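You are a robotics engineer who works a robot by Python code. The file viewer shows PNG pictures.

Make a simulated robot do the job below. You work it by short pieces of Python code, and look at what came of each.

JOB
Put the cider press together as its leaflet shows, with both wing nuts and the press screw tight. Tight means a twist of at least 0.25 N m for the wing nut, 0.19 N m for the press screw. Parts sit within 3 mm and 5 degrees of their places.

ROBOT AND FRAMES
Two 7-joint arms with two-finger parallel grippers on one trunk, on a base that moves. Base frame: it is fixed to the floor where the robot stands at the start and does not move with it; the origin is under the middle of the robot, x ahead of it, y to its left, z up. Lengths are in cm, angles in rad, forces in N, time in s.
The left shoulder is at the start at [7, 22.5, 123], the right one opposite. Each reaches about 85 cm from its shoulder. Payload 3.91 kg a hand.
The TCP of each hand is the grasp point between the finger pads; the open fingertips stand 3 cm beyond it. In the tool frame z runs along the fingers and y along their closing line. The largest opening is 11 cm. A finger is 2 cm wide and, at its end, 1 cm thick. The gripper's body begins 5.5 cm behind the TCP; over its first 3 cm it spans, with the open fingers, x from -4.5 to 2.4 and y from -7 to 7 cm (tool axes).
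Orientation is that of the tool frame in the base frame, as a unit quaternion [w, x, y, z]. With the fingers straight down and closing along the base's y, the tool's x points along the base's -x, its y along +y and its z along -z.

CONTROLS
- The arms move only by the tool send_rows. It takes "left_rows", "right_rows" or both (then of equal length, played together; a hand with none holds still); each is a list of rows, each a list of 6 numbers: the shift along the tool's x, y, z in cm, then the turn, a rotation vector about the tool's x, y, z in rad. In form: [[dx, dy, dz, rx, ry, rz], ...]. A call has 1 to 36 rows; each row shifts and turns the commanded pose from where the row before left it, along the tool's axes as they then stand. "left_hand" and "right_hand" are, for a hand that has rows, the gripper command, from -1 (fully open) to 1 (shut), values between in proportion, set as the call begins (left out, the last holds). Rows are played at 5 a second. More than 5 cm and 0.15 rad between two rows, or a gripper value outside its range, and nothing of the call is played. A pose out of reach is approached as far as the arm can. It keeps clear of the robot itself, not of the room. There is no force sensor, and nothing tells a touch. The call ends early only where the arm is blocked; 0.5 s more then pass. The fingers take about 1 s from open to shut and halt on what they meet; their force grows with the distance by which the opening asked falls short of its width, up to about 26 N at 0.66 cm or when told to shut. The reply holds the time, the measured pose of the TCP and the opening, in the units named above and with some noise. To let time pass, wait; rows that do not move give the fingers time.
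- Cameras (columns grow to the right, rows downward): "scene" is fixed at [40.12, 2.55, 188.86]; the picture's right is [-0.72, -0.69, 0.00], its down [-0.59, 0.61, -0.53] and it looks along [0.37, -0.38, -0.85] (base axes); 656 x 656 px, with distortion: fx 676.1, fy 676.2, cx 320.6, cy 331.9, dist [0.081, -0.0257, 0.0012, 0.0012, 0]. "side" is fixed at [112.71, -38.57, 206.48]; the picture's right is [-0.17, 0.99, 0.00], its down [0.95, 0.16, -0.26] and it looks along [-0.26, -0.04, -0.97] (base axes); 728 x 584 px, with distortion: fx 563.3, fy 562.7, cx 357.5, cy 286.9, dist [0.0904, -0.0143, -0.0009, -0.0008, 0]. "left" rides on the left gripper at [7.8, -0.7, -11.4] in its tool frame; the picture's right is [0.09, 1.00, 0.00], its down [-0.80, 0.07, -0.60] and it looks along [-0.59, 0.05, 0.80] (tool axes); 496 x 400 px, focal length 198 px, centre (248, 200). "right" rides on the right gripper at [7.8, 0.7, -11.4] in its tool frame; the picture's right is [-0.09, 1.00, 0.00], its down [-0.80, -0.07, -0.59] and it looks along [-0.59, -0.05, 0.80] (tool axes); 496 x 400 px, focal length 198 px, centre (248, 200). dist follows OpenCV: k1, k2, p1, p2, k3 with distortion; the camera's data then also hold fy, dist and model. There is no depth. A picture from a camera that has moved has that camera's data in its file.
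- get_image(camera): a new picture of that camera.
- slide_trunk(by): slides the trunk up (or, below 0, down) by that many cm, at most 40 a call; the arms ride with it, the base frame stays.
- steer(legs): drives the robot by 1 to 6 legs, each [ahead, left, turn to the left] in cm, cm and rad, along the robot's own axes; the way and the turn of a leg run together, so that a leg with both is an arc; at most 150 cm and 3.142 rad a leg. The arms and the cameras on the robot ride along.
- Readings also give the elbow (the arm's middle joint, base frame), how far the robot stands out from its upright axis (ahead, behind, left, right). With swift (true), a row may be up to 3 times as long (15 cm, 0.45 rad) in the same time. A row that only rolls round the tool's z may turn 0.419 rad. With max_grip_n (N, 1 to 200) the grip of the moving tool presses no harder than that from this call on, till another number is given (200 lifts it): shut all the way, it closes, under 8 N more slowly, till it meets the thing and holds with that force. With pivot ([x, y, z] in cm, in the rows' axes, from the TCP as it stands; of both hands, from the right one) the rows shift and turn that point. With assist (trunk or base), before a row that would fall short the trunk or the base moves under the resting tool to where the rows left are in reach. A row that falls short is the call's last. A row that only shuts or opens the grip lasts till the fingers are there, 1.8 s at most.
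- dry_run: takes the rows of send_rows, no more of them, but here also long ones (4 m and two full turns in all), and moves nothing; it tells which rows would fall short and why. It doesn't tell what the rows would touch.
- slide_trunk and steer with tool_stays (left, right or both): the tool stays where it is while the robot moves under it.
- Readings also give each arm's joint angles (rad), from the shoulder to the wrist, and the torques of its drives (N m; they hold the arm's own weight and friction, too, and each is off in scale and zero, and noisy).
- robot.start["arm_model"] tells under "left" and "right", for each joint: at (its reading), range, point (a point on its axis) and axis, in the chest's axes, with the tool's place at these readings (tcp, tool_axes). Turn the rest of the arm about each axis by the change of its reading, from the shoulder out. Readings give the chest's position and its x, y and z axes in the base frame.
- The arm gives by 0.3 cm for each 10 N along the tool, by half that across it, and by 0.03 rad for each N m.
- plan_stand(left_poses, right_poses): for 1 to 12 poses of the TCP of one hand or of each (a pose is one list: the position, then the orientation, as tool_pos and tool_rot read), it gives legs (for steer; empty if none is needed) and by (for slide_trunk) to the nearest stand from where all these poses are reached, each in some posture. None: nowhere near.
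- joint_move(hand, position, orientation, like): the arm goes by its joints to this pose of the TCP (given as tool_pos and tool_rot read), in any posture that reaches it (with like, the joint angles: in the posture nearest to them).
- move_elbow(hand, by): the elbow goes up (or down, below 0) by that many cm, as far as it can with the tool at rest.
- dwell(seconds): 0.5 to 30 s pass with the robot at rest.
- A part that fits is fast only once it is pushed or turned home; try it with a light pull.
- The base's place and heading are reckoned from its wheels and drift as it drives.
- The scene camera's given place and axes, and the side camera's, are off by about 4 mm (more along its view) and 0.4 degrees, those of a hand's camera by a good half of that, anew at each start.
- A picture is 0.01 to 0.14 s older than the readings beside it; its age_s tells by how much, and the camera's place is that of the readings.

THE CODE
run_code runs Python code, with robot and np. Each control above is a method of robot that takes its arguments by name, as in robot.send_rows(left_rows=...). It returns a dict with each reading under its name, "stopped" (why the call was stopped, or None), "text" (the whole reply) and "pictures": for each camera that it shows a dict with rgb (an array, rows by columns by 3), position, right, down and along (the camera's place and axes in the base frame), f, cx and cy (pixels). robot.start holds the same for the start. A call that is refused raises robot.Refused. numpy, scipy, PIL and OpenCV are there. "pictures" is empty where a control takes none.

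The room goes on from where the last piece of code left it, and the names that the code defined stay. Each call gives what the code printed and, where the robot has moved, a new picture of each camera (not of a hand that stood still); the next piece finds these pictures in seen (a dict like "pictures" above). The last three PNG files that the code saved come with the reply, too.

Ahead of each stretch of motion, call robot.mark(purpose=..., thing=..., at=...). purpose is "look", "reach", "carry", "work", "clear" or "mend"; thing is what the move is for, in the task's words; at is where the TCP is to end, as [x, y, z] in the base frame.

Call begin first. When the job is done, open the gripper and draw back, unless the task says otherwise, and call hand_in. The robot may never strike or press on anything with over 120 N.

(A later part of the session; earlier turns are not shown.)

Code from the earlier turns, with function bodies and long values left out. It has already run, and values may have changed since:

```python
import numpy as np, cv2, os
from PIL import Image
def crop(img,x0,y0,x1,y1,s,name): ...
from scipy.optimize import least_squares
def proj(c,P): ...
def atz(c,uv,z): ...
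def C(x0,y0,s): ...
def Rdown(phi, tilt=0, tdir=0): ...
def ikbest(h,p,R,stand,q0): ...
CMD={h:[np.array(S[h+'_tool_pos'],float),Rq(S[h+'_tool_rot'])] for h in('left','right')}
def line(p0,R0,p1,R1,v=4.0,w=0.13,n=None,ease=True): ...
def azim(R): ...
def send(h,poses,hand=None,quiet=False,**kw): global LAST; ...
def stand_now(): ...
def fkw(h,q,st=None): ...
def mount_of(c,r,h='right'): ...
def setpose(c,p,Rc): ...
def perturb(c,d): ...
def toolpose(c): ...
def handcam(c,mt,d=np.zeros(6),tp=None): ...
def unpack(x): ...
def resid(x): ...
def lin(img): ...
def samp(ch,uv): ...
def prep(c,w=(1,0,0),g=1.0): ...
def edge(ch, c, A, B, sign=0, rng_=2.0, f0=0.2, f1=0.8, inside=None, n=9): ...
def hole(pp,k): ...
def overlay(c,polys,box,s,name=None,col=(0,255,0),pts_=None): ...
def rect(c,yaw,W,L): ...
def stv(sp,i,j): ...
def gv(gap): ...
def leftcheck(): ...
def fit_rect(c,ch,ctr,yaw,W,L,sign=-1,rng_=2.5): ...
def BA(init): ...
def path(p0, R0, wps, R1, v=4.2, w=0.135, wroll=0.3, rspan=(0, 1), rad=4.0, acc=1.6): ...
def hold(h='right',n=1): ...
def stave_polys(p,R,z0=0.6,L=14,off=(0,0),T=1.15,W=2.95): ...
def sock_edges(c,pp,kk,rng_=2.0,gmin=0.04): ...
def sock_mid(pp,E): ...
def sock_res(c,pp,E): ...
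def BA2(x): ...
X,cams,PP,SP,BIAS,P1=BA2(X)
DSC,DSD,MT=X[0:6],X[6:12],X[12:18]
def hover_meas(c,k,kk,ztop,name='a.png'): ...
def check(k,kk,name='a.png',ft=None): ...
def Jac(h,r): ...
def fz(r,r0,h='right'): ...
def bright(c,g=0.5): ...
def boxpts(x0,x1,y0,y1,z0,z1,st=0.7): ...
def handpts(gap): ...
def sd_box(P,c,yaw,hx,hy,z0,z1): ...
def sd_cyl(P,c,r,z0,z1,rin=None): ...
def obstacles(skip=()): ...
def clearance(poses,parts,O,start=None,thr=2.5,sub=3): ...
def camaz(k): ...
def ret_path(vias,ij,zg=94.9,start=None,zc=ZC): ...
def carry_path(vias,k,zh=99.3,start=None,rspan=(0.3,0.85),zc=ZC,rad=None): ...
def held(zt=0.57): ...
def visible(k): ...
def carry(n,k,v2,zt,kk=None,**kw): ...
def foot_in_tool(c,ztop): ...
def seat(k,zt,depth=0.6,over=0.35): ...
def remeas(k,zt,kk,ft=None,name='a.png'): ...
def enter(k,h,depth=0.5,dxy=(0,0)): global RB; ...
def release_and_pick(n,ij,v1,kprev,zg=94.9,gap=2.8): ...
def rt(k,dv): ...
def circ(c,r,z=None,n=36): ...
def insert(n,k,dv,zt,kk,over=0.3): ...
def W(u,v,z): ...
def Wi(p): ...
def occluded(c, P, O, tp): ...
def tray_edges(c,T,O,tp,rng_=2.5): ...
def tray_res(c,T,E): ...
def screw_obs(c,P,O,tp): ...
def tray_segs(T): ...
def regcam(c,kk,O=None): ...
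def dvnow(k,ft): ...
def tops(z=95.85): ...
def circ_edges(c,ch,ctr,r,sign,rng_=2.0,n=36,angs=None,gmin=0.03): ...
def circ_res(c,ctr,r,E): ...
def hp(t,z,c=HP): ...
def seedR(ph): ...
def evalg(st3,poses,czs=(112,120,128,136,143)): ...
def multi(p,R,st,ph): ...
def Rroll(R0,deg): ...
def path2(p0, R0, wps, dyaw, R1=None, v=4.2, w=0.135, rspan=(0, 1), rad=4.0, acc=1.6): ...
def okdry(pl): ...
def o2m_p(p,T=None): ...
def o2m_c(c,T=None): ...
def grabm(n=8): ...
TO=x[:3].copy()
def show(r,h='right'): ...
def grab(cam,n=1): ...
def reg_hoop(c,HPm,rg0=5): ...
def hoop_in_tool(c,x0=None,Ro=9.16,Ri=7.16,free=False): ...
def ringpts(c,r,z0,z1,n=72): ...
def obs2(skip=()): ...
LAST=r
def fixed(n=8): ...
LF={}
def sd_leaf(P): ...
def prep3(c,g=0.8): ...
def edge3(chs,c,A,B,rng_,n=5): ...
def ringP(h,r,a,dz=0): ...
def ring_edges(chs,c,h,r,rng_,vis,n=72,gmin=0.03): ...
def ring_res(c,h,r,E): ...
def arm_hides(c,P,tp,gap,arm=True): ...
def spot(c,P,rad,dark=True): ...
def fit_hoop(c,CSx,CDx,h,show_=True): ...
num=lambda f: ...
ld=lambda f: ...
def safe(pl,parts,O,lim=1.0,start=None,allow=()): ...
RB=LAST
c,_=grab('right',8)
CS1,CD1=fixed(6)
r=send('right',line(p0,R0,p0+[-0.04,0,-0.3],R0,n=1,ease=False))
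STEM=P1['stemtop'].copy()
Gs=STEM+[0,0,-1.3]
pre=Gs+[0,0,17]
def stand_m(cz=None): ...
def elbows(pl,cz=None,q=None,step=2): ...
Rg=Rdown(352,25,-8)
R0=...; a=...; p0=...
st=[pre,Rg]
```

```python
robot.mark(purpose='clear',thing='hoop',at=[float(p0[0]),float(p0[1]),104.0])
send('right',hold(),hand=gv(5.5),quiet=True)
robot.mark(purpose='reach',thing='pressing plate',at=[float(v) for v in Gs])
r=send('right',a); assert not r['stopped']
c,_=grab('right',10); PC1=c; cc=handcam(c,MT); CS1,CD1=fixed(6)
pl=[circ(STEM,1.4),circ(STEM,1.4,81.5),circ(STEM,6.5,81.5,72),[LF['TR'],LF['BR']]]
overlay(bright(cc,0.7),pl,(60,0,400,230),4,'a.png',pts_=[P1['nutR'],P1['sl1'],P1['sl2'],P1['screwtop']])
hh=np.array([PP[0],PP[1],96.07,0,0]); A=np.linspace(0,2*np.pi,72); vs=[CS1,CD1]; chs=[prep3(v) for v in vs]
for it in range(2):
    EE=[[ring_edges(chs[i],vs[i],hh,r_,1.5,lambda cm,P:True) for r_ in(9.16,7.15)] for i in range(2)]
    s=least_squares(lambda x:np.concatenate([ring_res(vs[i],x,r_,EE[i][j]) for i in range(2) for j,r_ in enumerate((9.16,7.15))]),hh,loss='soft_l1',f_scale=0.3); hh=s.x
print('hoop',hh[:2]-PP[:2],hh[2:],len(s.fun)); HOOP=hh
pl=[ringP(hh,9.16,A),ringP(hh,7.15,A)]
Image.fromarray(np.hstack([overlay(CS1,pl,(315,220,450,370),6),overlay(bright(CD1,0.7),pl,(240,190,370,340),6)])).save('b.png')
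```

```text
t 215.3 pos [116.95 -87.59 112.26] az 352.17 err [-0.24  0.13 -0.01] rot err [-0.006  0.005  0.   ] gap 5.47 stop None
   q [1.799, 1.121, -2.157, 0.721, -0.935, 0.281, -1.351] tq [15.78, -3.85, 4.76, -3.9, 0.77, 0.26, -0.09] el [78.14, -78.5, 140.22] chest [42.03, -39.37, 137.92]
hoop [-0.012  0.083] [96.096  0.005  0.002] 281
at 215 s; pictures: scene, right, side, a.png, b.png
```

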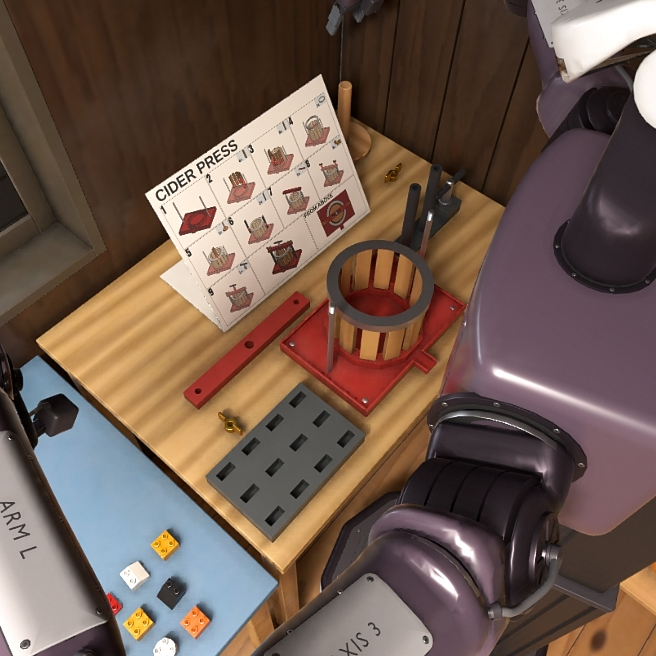

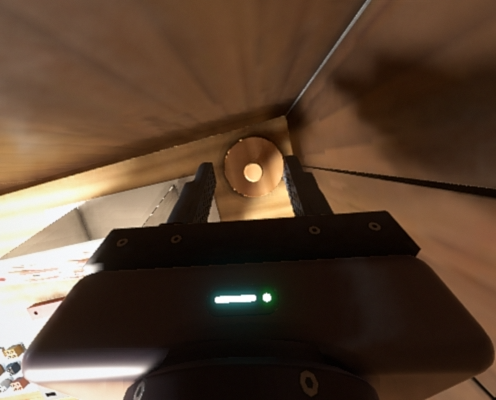

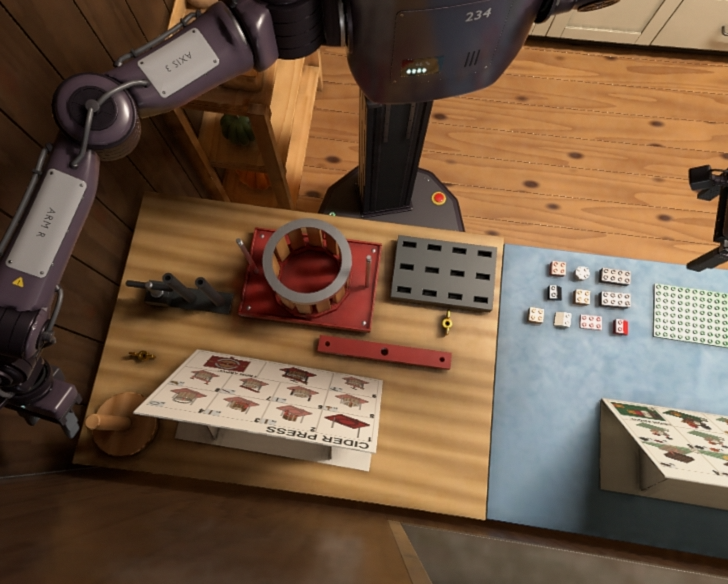

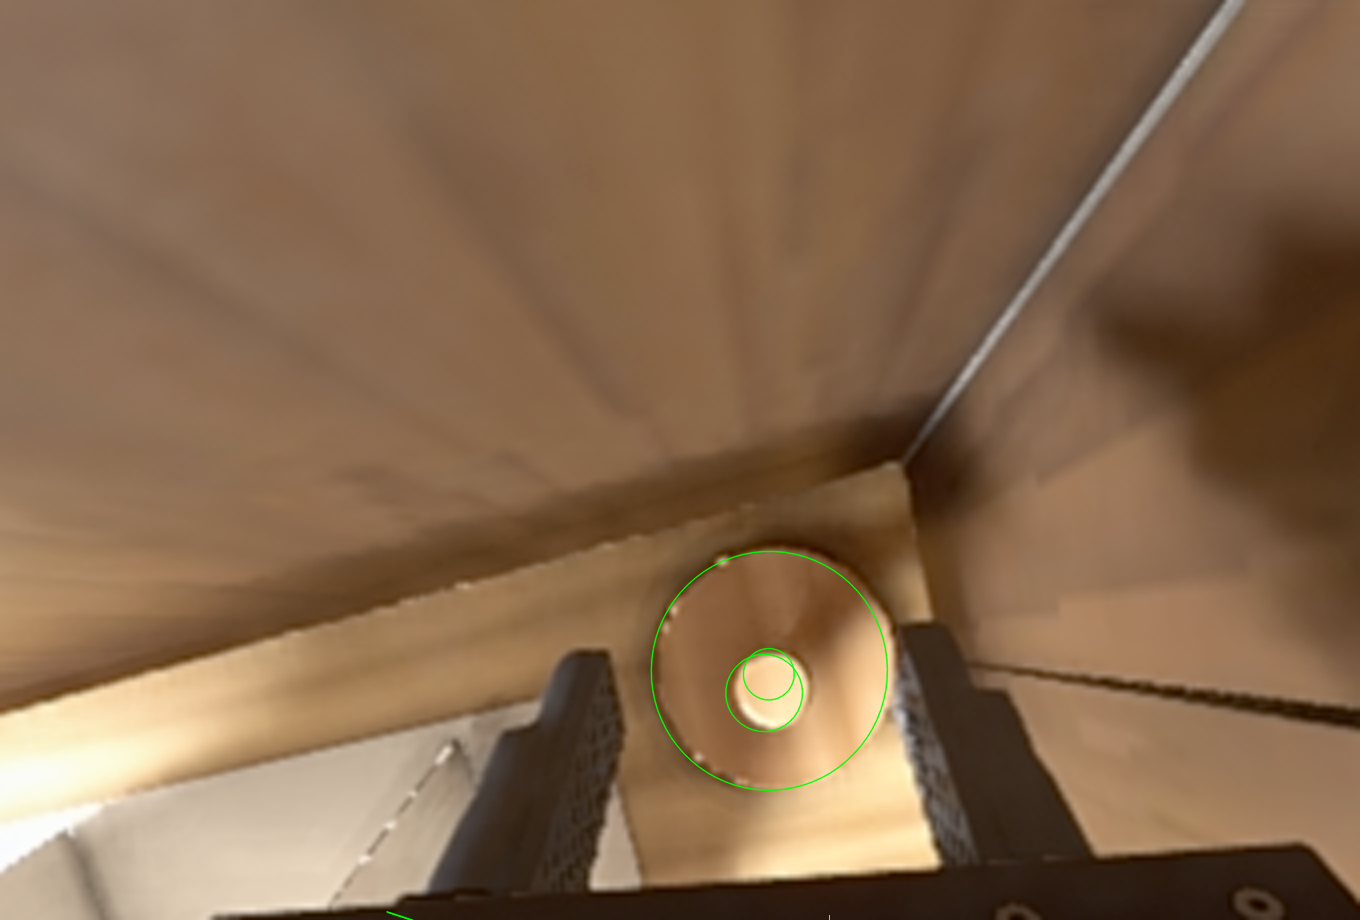

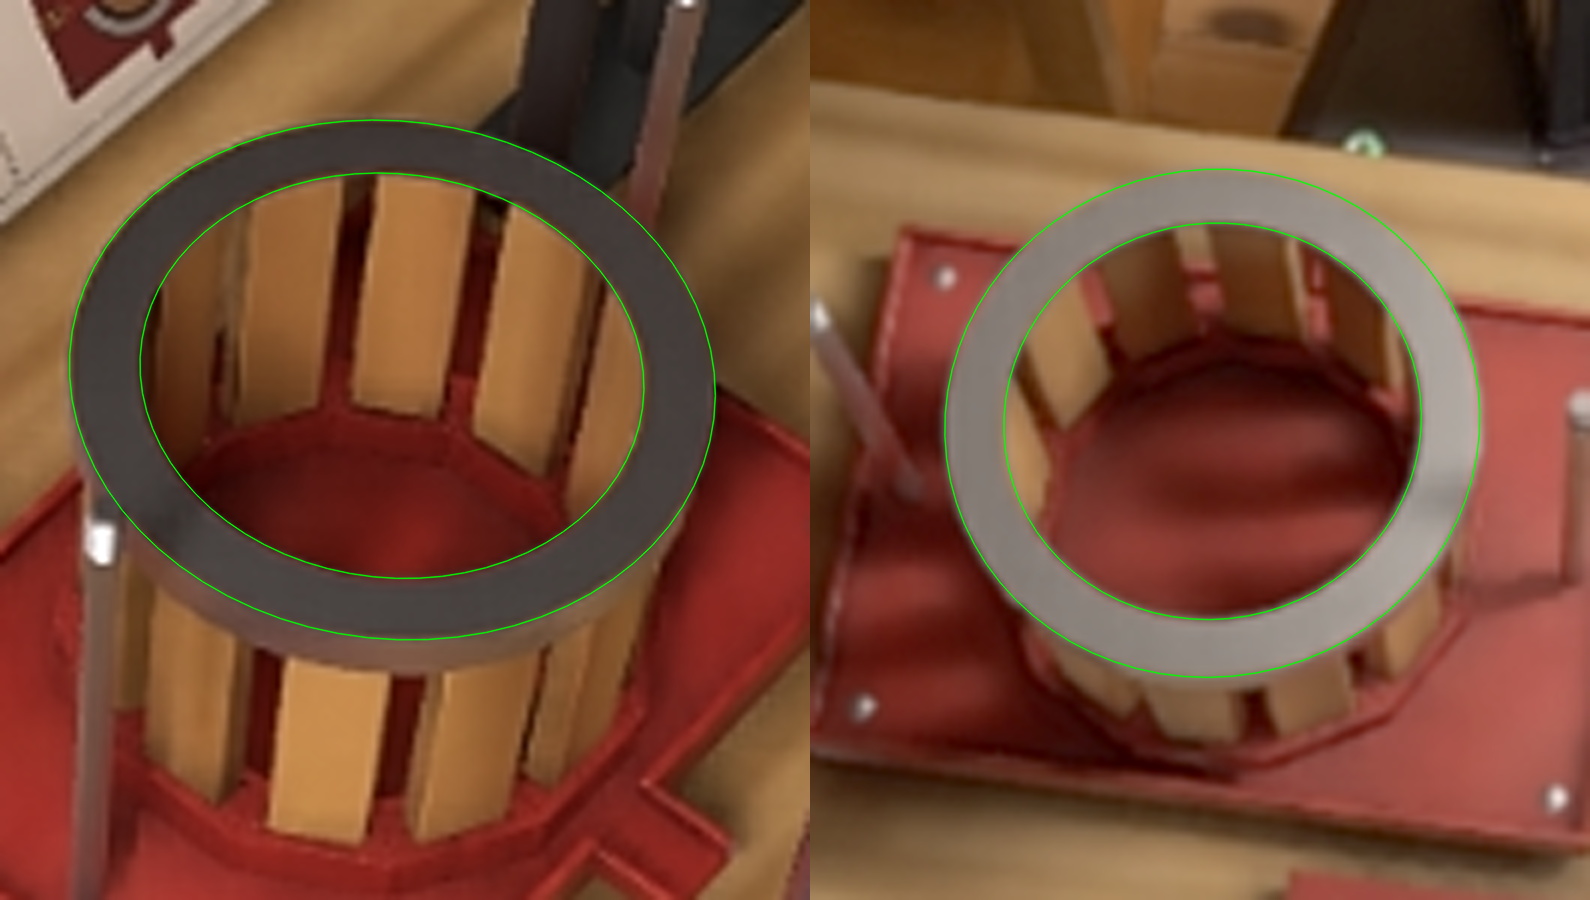

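```python
fa=C(60,0,4); s1=atz(cc,fa(771,688),96.55); print(s1,'table corner',atz(cc,fa(900,462),79.95))
r=robot.slide_trunk(by=-12); LAST=r; CMD['right'][0][2]-=12; show(r)
c,_=grab('right',10); PC2=c; cc=handcam(c,MT)
def fit_disc(c,ctr,r,rng0=5,vis=lambda cm,P:True,free_r=True,n=36,gmin=0.03):
    chs=prep3(c); x=np.r_[ctr[:2],r]; z=ctr[2]
    for it in range(3):
        hh=np.r_[x[:2],z,0,0]; E=ring_edges(chs,c,hh,x[2],(rng0,2,1.2)[it],vis,n=n,gmin=gmin)
        s=least_squares(lambda y:np.r_[ring_res(c,np.r_[y[:2],z,0,0],y[2],E),(y[2]-r)/(1 if free_r else 0.001)],x,loss='soft_l1',f_scale=0.3); x=s.x
    return np.r_[x[:2],z],x[2],len(E),np.median(np.abs(s.fun))
o=fit_disc(cc,s1,1.35); print(o); s2=o[0]
overlay(bright(cc,0.9),[circ(s2,o[1]),circ(s2,1.4,81.5),circ(s2,6.5,81.5,72)],(160,90,340,230),7,'a.png');
print(toolpose(c)[0])
```

```text
[117.327 -88.017  96.55 ] table corner [126.636 -97.032  79.95 ]
t 217.3 pos [116.67 -87.64 100.37] az 352.14 err [-0.52  0.09  0.1 ] rot err [-0.004  0.004  0.001] gap 5.47 stop None
   q [1.784, 1.124, -2.121, 0.716, -0.949, 0.265, -1.37] tq [14.95, -4.39, 4.5, -3.52, 0.88, 0.29, -0.04] el [78.31, -78.18, 128.17] chest [41.94, -39.43, 126.02]
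(array([117.137, -88.049,  96.55 ]), np.float64(1.3070145408649247), 35, np.float64(0.20570734916601535))
[116.814 -87.874 100.388]
at 217 s; pictures: scene, right, left, side, a.png
```

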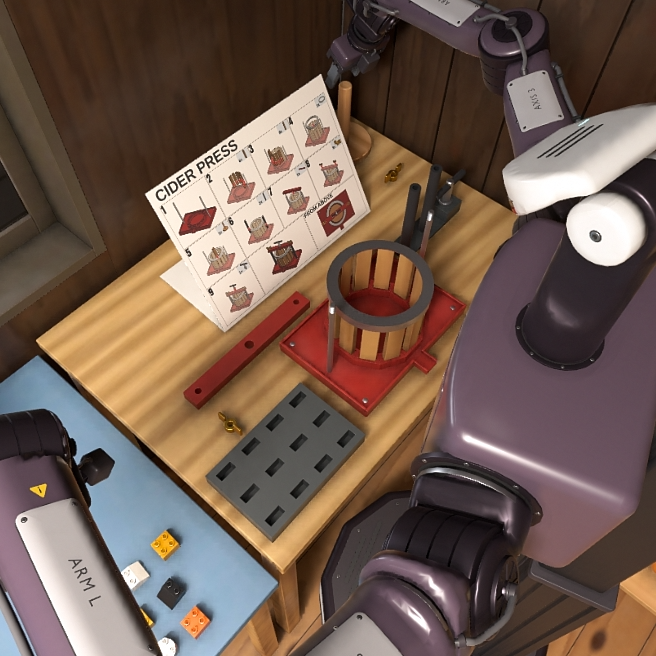

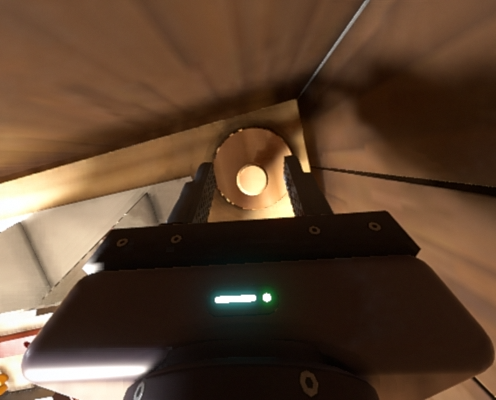

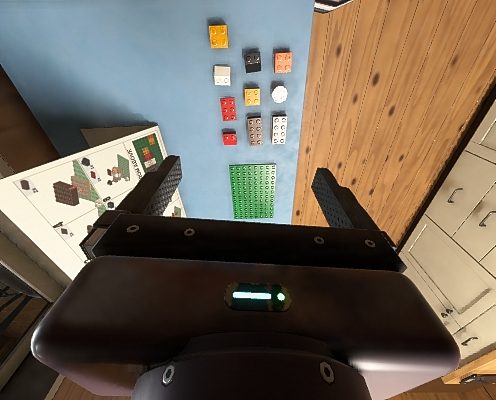

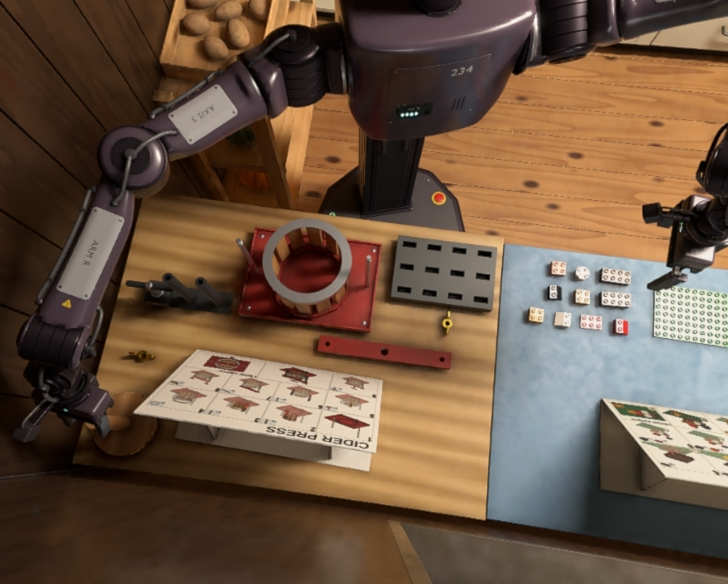

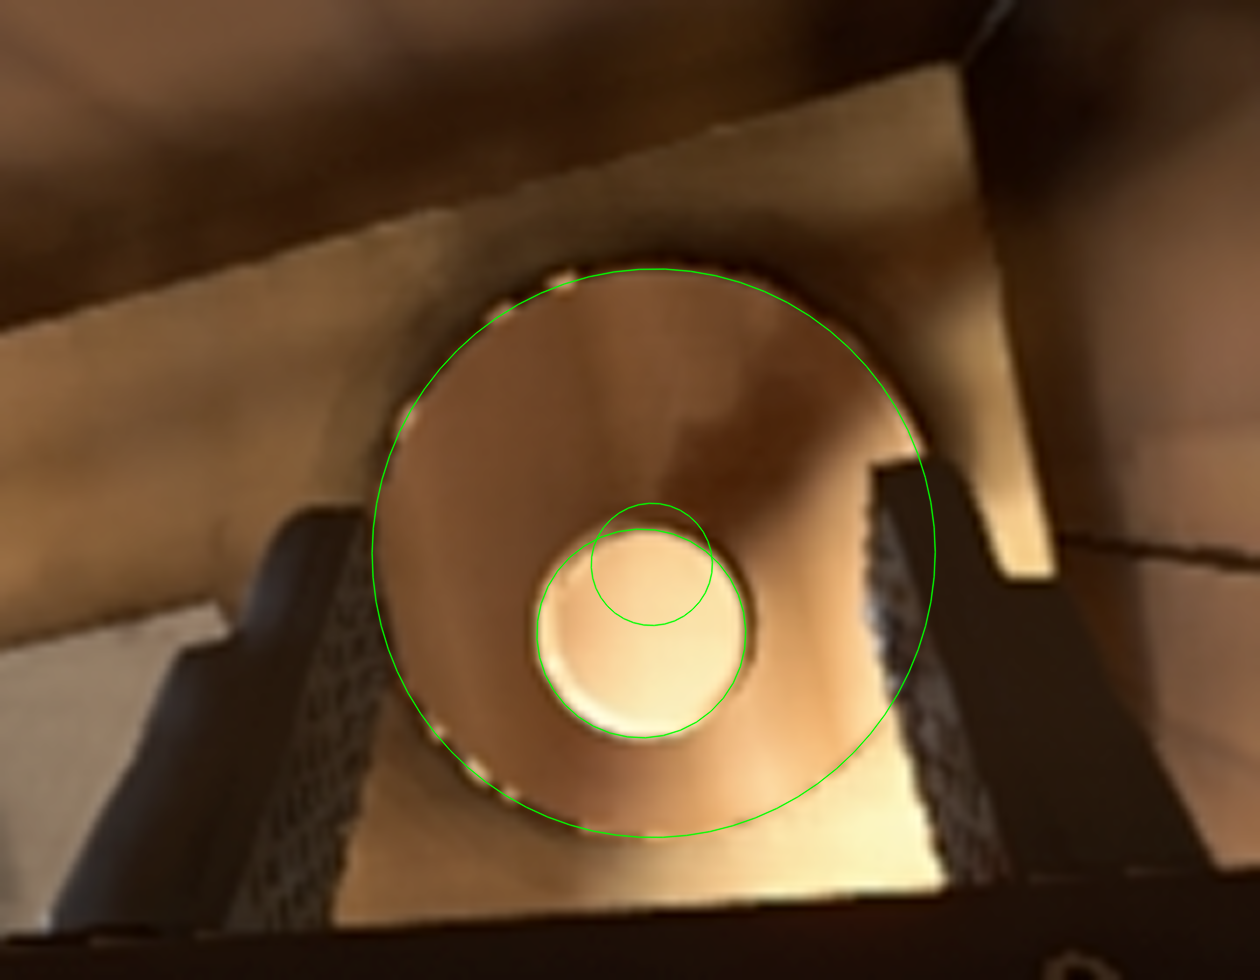

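```python
p0,R0=CMD['right']; d=s2-toolpose(c)[0]+[0,0,-1.3]
pl=line(p0,R0,p0+d,R0,n=4); safe(pl,handpts(5.5),obs2(['stem']),2.0)
r=send('right',pl); RB=r
r=send('right',hold(),hand=1); print('Fz',fz(r,RB))
c,_=grab('right',8); tp=toolpose(c); cc=handcam(c,MT)
o=fit_disc(cc,np.r_[s2[:2],96.55],1.31,vis=lambda cm,P:proj(cm,P)[0,1]<207); print(o,tp[0])
SIT=tp[1].T@(o[0]-tp[0]); AIT=tp[1].T@np.array([0,0,-1.]); print('stem top in tool',SIT,'axis',AIT)
overlay(bright(cc,0.9),[circ(o[0],o[1]),circ(o[0],6.5,81.5,72)],(160,90,340,230),7,'a.png')
def platepts():
    z=-AIT; x=np.cross([0,1,0],z); x/=np.linalg.norm(x); y=np.cross(z,x); M=np.c_[x,y,z]
    P=np.vstack([ringpts([0,0],6.5,-16.55,-15.05),ringpts([0,0],4,-16.55,-16.55,24)]+[circ([0,0,zz],1.4,n=12) for zz in np.arange(-15,0.1,1.0)])
    return SIT+P@M.T
parts=handpts(2.8); parts['plate']=platepts()
p0,R0=CMD['right']; LIFT=17.0
st=[p0,R0]; print(clearance(line(p0,R0,p0+[0,0,LIFT],R0),parts,obs2(['stem','table']),st,5,2))
for az,td in((270,-90),(300,-60),(330,-30)):
    Re=Rroll(R0,az-352); e=np.array([PP[0],PP[1],97.6+16.55])-Re@SIT
    st=[p0+[0,0,LIFT],R0]; pl=path2(*st,[(102,-86,115),(93,-66,115),(e[0],e[1],114.5),e],az-352,rspan=(0.15,0.95),rad=[8,8,1.0],v=3.5)
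    print(az,len(pl),clearance(pl,parts,obs2(['stem']),st,4,2)); q=elbows(pl,143,step=3)
    dn=line(e,Re,e-[0,0,15.7],Re,n=6); print(clearance(dn,parts,obs2(['stem']),[e,Re],4,2)); elbows(dn,143,q,3)
```

```text
clearance {}
4 every row is in reach
t 218.5 pos [117.3  -87.65  95.07] az 352.24 err [-0.22  0.26 -0.06] rot err [-0.002  0.004  0.003] gap 5.47 stop None
   q [1.606, 1.07, -2.094, 0.628, -0.817, 0.326, -1.314] tq [16.45, -0.44, 4.15, -4.03, 0.85, 0.03, -0.09] el [79.65, -77.06, 125.71] chest [41.98, -39.42, 126.01]
t 220.4 pos [117.35 -87.66  95.12] az 352.24 err [-0.17  0.25 -0.01] rot err [-0.002  0.006  0.003] gap 2.74 stop None
   q [1.606, 1.065, -2.096, 0.62, -0.822, 0.333, -1.318] tq [17.73, -1.05, 3.89, -4.9, 0.86, 0.08, -0.05] el [79.47, -76.94, 125.77] chest [42.19, -39.52, 126.14]
Fz -1.6
(array([117.352, -87.895,  96.55 ]), np.float64(1.2655395574372883), 14, np.float64(0.1997587375629196)) [117.407 -87.798  95.152]
stem top in tool [ 0.539  0.104 -1.29 ] axis [-0.412 -0.     0.911]
{('plate', 'wallB'): (3.08, 0), ('body', 'leaf'): (3.22, 0), ('body', 'wallR'): (3.28, 0), ('plate', 'wallR'): (3.53, 6), ('cam', 'wallB'): (4.68, 6)}
270 18 {('plate', 'hoop'): (1.63, 17), ('plate', 'basket'): (1.91, 17), ('plate', 'sl1'): (2.09, 9), ('plate', 'rodR'): (2.56, 14), ('plate', 'leaf'): (3.25, 4), ('body', 'wallR'): (3.37, 0), ('plate', 'wallR'): (3.61, 0), ('plate', 'wallB'): (3.61, 0), ('plate', 'sl2'): (3.73, 7)}
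margin,elbow [(0.36, 78, -77, 143), (0.5, 68, -85, 143), (0.63, 66, -84, 153), (0.43, 72, -79, 156), (0.22, 77, -73, 157), (0.1, 80, -68, 156), (0.07, 82, -67, 154)]
{('plate', 'hoop'): (0.44, 1), ('plate', 'basket'): (0.71, 5), ('plate', 'table'): (1.88, 5), ('fing', 'hoop'): (3.67, 5), ('fing', 'basket'): (3.97, 5)}
margin,elbow [(0.05, 82, -66, 153), (-0.17, 85, -60, 148), (-0.26, 85, -57, 146)]
300 18 {('plate', 'hoop'): (1.63, 17), ('plate', 'basket'): (1.91, 17), ('plate', 'sl1'): (2.08, 9), ('plate', 'rodR'): (2.61, 14), ('plate', 'leaf'): (3.24, 4), ('body', 'wallR'): (3.37, 0), ('plate', 'wallB'): (3.6, 0), ('plate', 'wallR'): (3.61, 0), ('plate', 'sl2'): (3.75, 7)}
margin,elbow [(0.35, 78, -77, 143), (0.5, 68, -85, 143), (0.67, 65, -85, 152), (0.45, 69, -83, 154), (0.26, 75, -76, 156), (0.1, 80, -69, 155), (0.07, 82, -67, 153)]
{('plate', 'hoop'): (0.44, 1), ('plate', 'basket'): (0.71, 5), ('plate', 'table'): (1.88, 5), ('body', 'rodL'): (3.32, 5), ('fing', 'hoop'): (3.67, 5), ('fing', 'basket'): (3.97, 5)}
margin,elbow [(0.04, 82, -66, 153), (-0.19, 85, -59, 148), (-0.29, 85, -56, 145)]
330 18 {('plate', 'hoop'): (1.63, 17), ('plate', 'basket'): (1.91, 17), ('plate', 'sl1'): (2.08, 9), ('plate', 'rodR'): (2.69, 14), ('plate', 'leaf'): (3.24, 4), ('body', 'wallR'): (3.37, 0), ('plate', 'wallR'): (3.61, 0), ('plate', 'wallB'): (3.61, 0), ('plate', 'sl2'): (3.77, 7)}
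margin,elbow [(0.35, 78, -77, 143), (0.51, 68, -85, 143), (0.69, 64, -86, 151), (0.44, 65, -86, 149), (0.09, 70, -84, 146), (-0.02, 78, -76, 150), (-0.02, 81, -72, 149)]
{('plate', 'hoop'): (0.44, 1), ('plate', 'basket'): (0.71, 5), ('plate', 'table'): (1.88, 5), ('body', 'rodL'): (3.22, 5), ('fing', 'hoop'): (3.67, 5), ('fing', 'basket'): (3.97, 5)}
margin,elbow [(0.01, 81, -72, 149), (0.22, 82, -70, 141), (0.31, 81, -72, 137)]
at 220 s; pictures: scene, right, side, a.png
```

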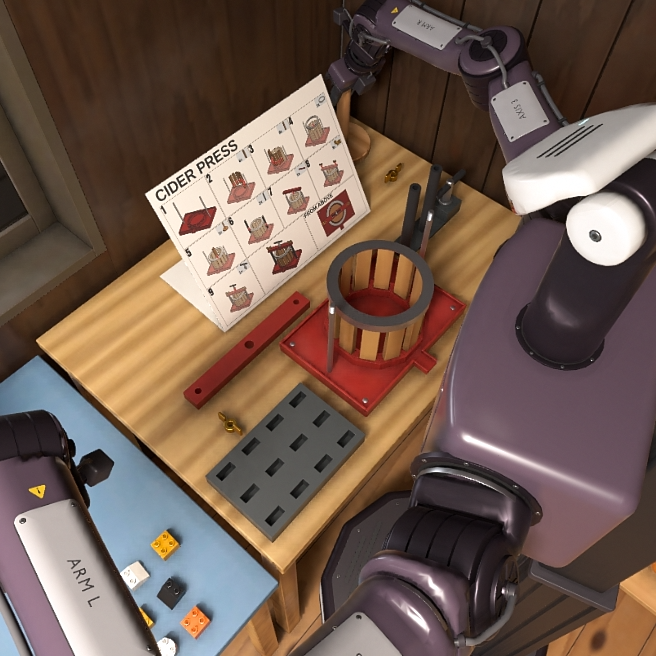

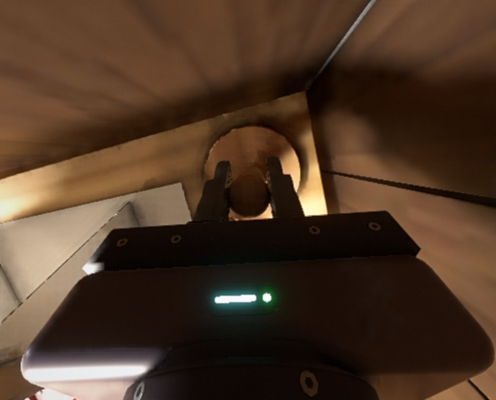

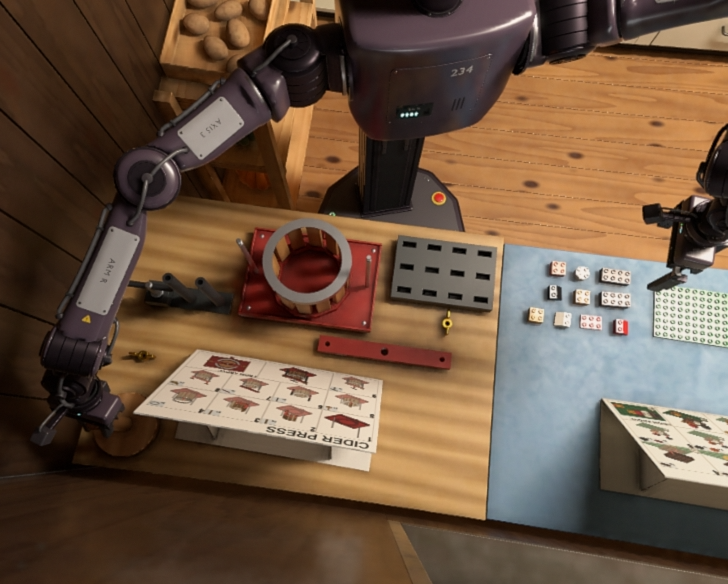

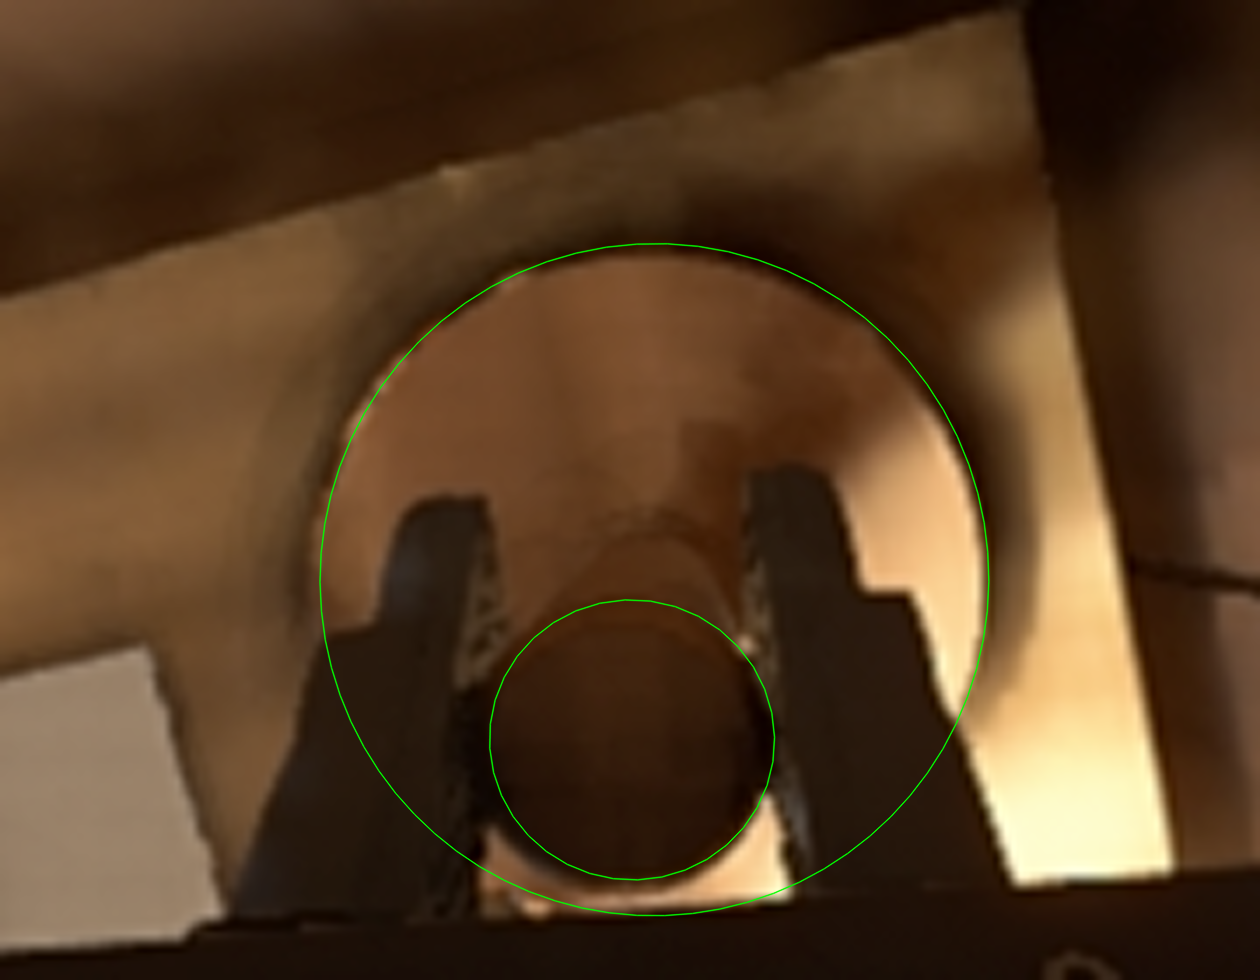

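```python
import inspect
sc,sd=fixed(3)
c,r=grab('right',2)
Image.fromarray(sc['rgb']).save('a.png'); Image.fromarray(sd['rgb']).save('b.png'); crop(c['rgb'],0,0,496,400,2,'c.png')
print(r['text'])
```

```text
taken
at 220 s; pictures: a.png, b.png, c.png
```

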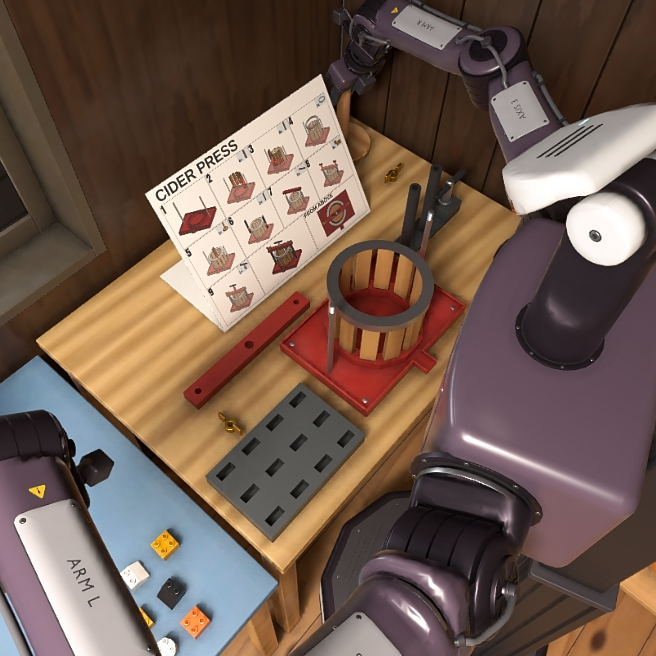

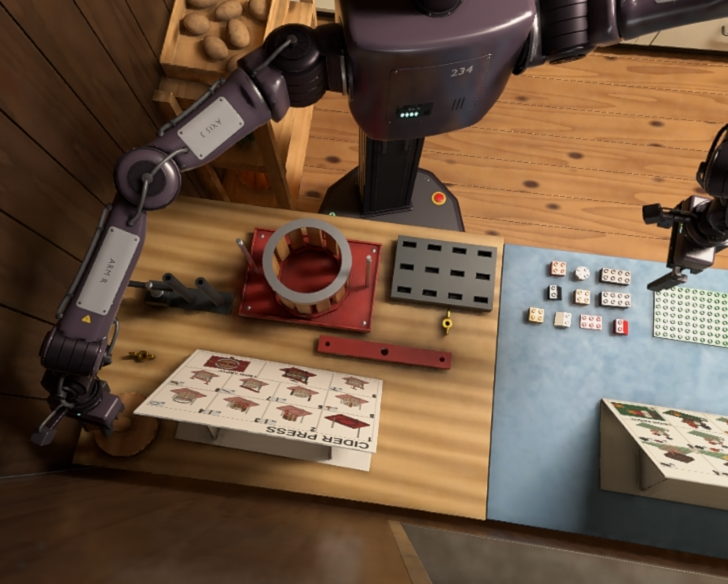

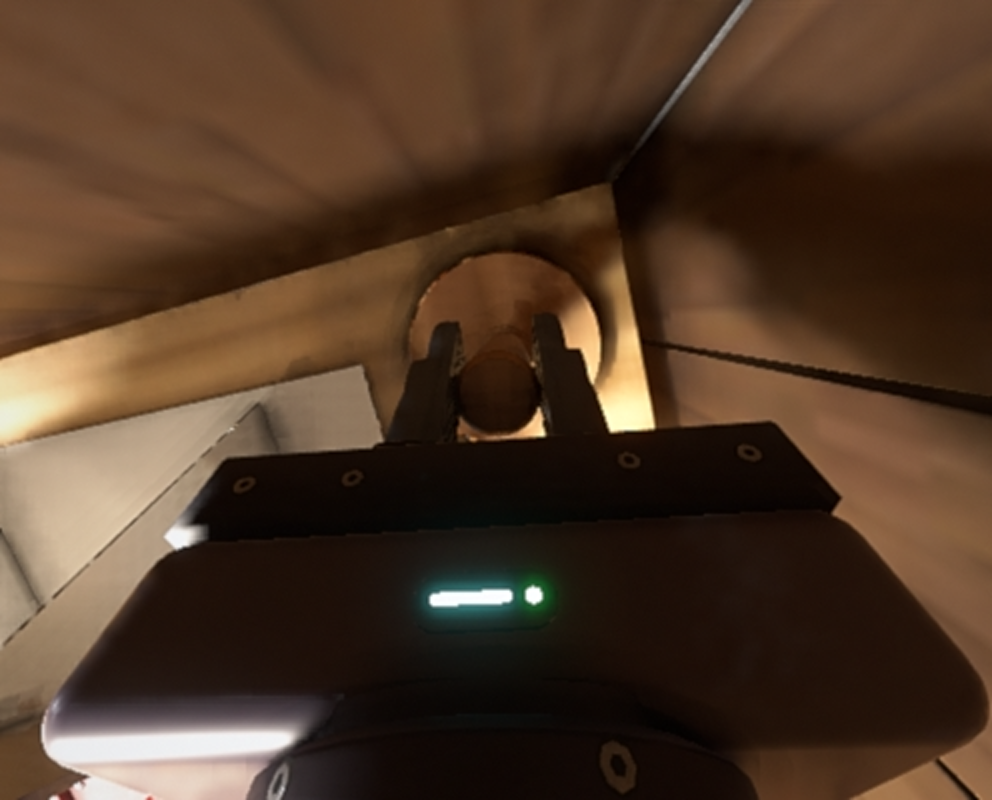

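```python
robot.mark(purpose='carry',thing='pressing plate',at=[79.1,-55.0,97.0])
r=robot.slide_trunk(by=17); LAST=r; CMD['right'][0][2]+=17; show(r,'right'); print(r['stopped'],r['chest position'],r['trunk travel left (down, up)'])
print(CMD['right'][0], 'fz',fz(r,RB))
R0=CMD['right'][1].copy()
for az in (200,220,240,255,270,285,300,315,330,352):
    Re=Rroll(R0,az-352); e=np.array([PP[0],PP[1],97.6+16.55])-Re@SIT
    pl=path2(*CMD['right'],[(102,-86,115),(93,-66,115),(e[0],e[1],114.5),e],az-352,rspan=(0.15,0.95),rad=[8,8,1.0],v=3.5)
    dn=line(e,Re,e-[0,0,15.8],Re,n=6)
    print(az,end=' '); okdry(pl+dn)
```

```text
t 223.1 pos [117.3  -87.85 112.16] az 352.11 err [-0.22  0.06  0.03] rot err [-0.002  0.006  0.001] gap 2.74 stop None
   q [1.621, 1.068, -2.117, 0.628, -0.82, 0.337, -1.309] tq [17.54, -1.07, 4.28, -4.25, 0.88, 0.08, -0.1] el [79.38, -76.82, 142.73] chest [42.22, -39.61, 142.79]
None [42.22, -39.61, 142.79] [-92.6, 1.4]
[117.516 -87.904 112.131] fz -1.3
200 32 right hand would fall short: row 30, 31, 32 (row 30: joint 1, 2 at its end (1 is at the shoulder); short by 1.1 cm and 0.0 rad; another posture of the arm reaches the last pose; with assist the robot looks for a place from which the rows are in reach)
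220 29 every row is in reach
240 27 every row is in reach
255 25 every row is in reach
270 24 every row is in reach
285 24 every row is in reach
300 24 every row is in reach
315 24 right hand would fall short: row 17 (row 17: joint 4, 5 at its end (1 is at the shoulder); short by 1.3 cm and 0.0 rad; another posture of the arm reaches the last pose; with assist the robot looks for a place from which the rows are in reach)
330 24 right hand would fall short: row 16, 17 (row 16: joint 4, 5 at its end (1 is at the shoulder); short by 2.6 cm and 0.017 rad; another posture of the arm reaches the last pose; with assist the robot looks for a place from which the rows are in reach)
352 24 right hand would fall short: row 15, 16, 17 (row 15: joint 4 at its end (1 is at the shoulder); short by 1.5 cm and 0.0 rad; another posture of the arm reaches the last pose; with assist the robot looks for a place from which the rows are in reach)
at 223 s; pictures: scene, right, left, side
```

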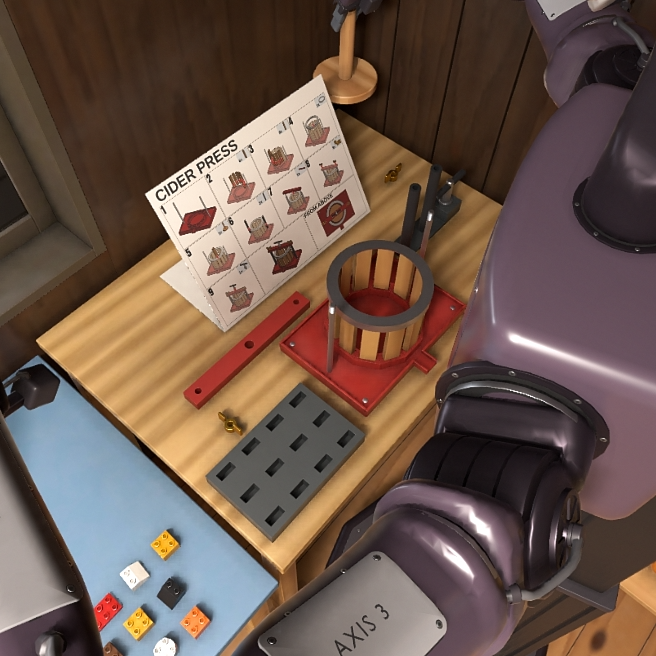

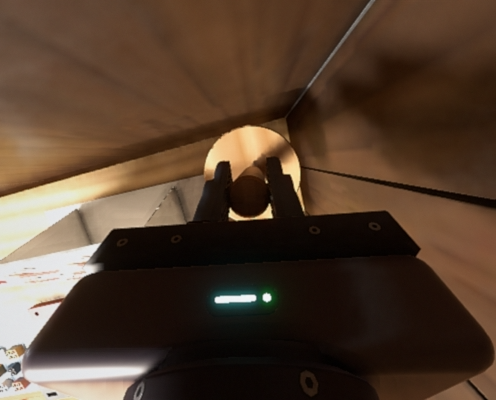

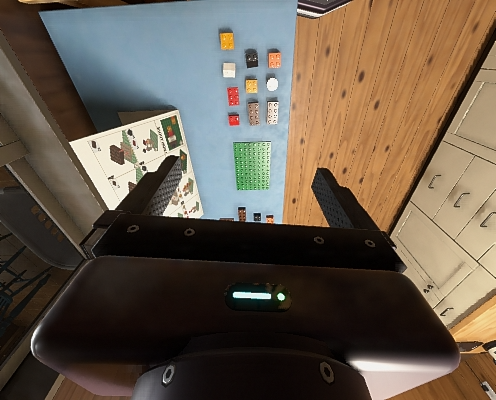

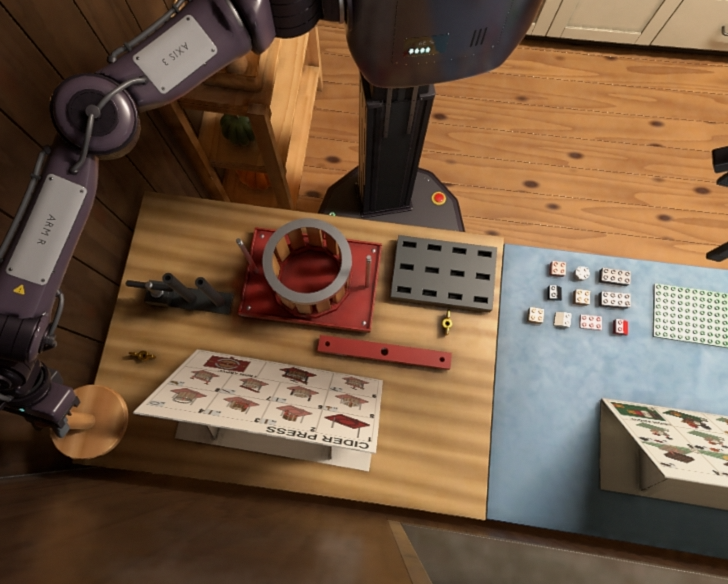

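```python
sc,sd=fixed(3)
c,r=grab('right',3)
p,R=toolpose(c); top=p+R@SIT; ax=R@AIT; print('top',top,'axis',ax)
dc=top+ax*(16.55-1.5)
print('pred disc top',dc)
for nm,cm in (('hand',c),('scene',sc),('side',sd)):
    try: print(nm,fit_disc(cm,dc,6.5,rng0=4,free_r=False),fit_disc(cm,dc,6.5,rng0=4))
    except Exception as ex: print(nm,ex)
overlay(c,[circ(dc,6.5,dc[2],48),circ(top,1.4,top[2],24)],(180,110,320,230),7,'a.png')
u=proj(sc,dc)[0]; overlay(sc,[circ(dc,6.5,dc[2],48),circ(dc,6.5,dc[2]-1.5,48),circ(dc,1.4,dc[2],24)],(u[0]-55,u[1]-80,u[0]+55,u[1]+40),8,'b.png')
u=proj(sd,dc)[0]; overlay(sd,[circ(dc,6.5,dc[2],48),circ(dc,6.5,dc[2]-1.5,48),circ(dc,1.4,dc[2],24)],(u[0]-60,u[1]-55,u[0]+55,u[1]+55),8,'c.png')
for az in (240,255,270):
    Re=Rroll(R0,az-352); e=np.array([PP[0],PP[1],97.6+16.55])-Re@SIT
    pl=path2(*CMD['right'],[(102,-86,115),(93,-66,115),(e[0],e[1],114.5),e],az-352,rspan=(0.15,0.95),rad=[8,8,1.0],v=3.5)
    dn=line(e,Re,e-[0,0,15.8],Re,n=6)
    print(az,clearance(pl,parts,obs2(['stem']),None,3,3)); elbows(pl+dn,142.8,step=3)
```

```text
top [117.324 -88.161 113.538] axis [ 0.    -0.002 -1.   ]
pred disc top [117.327 -88.19   98.488]
hand (array([117.335, -87.989,  98.488]), np.float64(6.50000825593051), 22, np.float64(0.3698378991335174)) (array([117.197, -87.986,  98.488]), np.float64(6.597259908200175), 23, np.float64(0.2593441706174549))
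scene (array([117.413, -87.919,  98.488]), np.float64(6.500006518709059), 29, np.float64(0.17524175959771568)) (array([117.382, -87.878,  98.488]), np.float64(6.5482286231648335), 29, np.float64(0.22477625139331736))
side (array([117.274, -87.827,  98.488]), np.float64(6.499987815555503), 30, np.float64(0.4862214046170773)) (array([117.268, -87.879,  98.488]), np.float64(6.442646714587189), 27, np.float64(0.24309288581875332))
240 {('plate', 'hoop'): (1.63, 20), ('plate', 'basket'): (1.91, 20), ('plate', 'sl1'): (2.1, 11), ('plate', 'rodR'): (2.51, 17)}
margin,elbow [(0.36, 78, -77, 143), (0.5, 68, -85, 143), (0.62, 67, -84, 153), (0.44, 72, -79, 156), (0.27, 76, -74, 157), (0.17, 79, -71, 156), (0.14, 80, -70, 155), (0.09, 81, -68, 154), (-0.13, 84, -61, 149), (-0.22, 85, -58, 147)]
255 {('plate', 'hoop'): (1.63, 18), ('plate', 'basket'): (1.91, 18), ('plate', 'sl1'): (2.09, 10), ('plate', 'rodR'): (2.5, 15)}
margin,elbow [(0.36, 78, -77, 143), (0.49, 68, -85, 143), (0.62, 67, -84, 153), (0.42, 73, -79, 156), (0.24, 77, -73, 157), (0.14, 79, -70, 156), (0.09, 82, -68, 154), (-0.07, 84, -63, 151), (-0.24, 85, -57, 146), (-0.24, 85, -57, 146)]
270 {('plate', 'hoop'): (1.63, 17), ('plate', 'basket'): (1.91, 17), ('plate', 'sl1'): (2.08, 10), ('plate', 'rodR'): (2.53, 14)}
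margin,elbow [(0.36, 78, -77, 143), (0.49, 68, -85, 143), (0.63, 66, -84, 153), (0.42, 72, -79, 156), (0.22, 77, -73, 157), (0.1, 80, -68, 155), (0.05, 82, -66, 153), (-0.17, 85, -60, 148), (-0.26, 85, -57, 146)]
at 223 s; pictures: a.png, b.png, c.png
```

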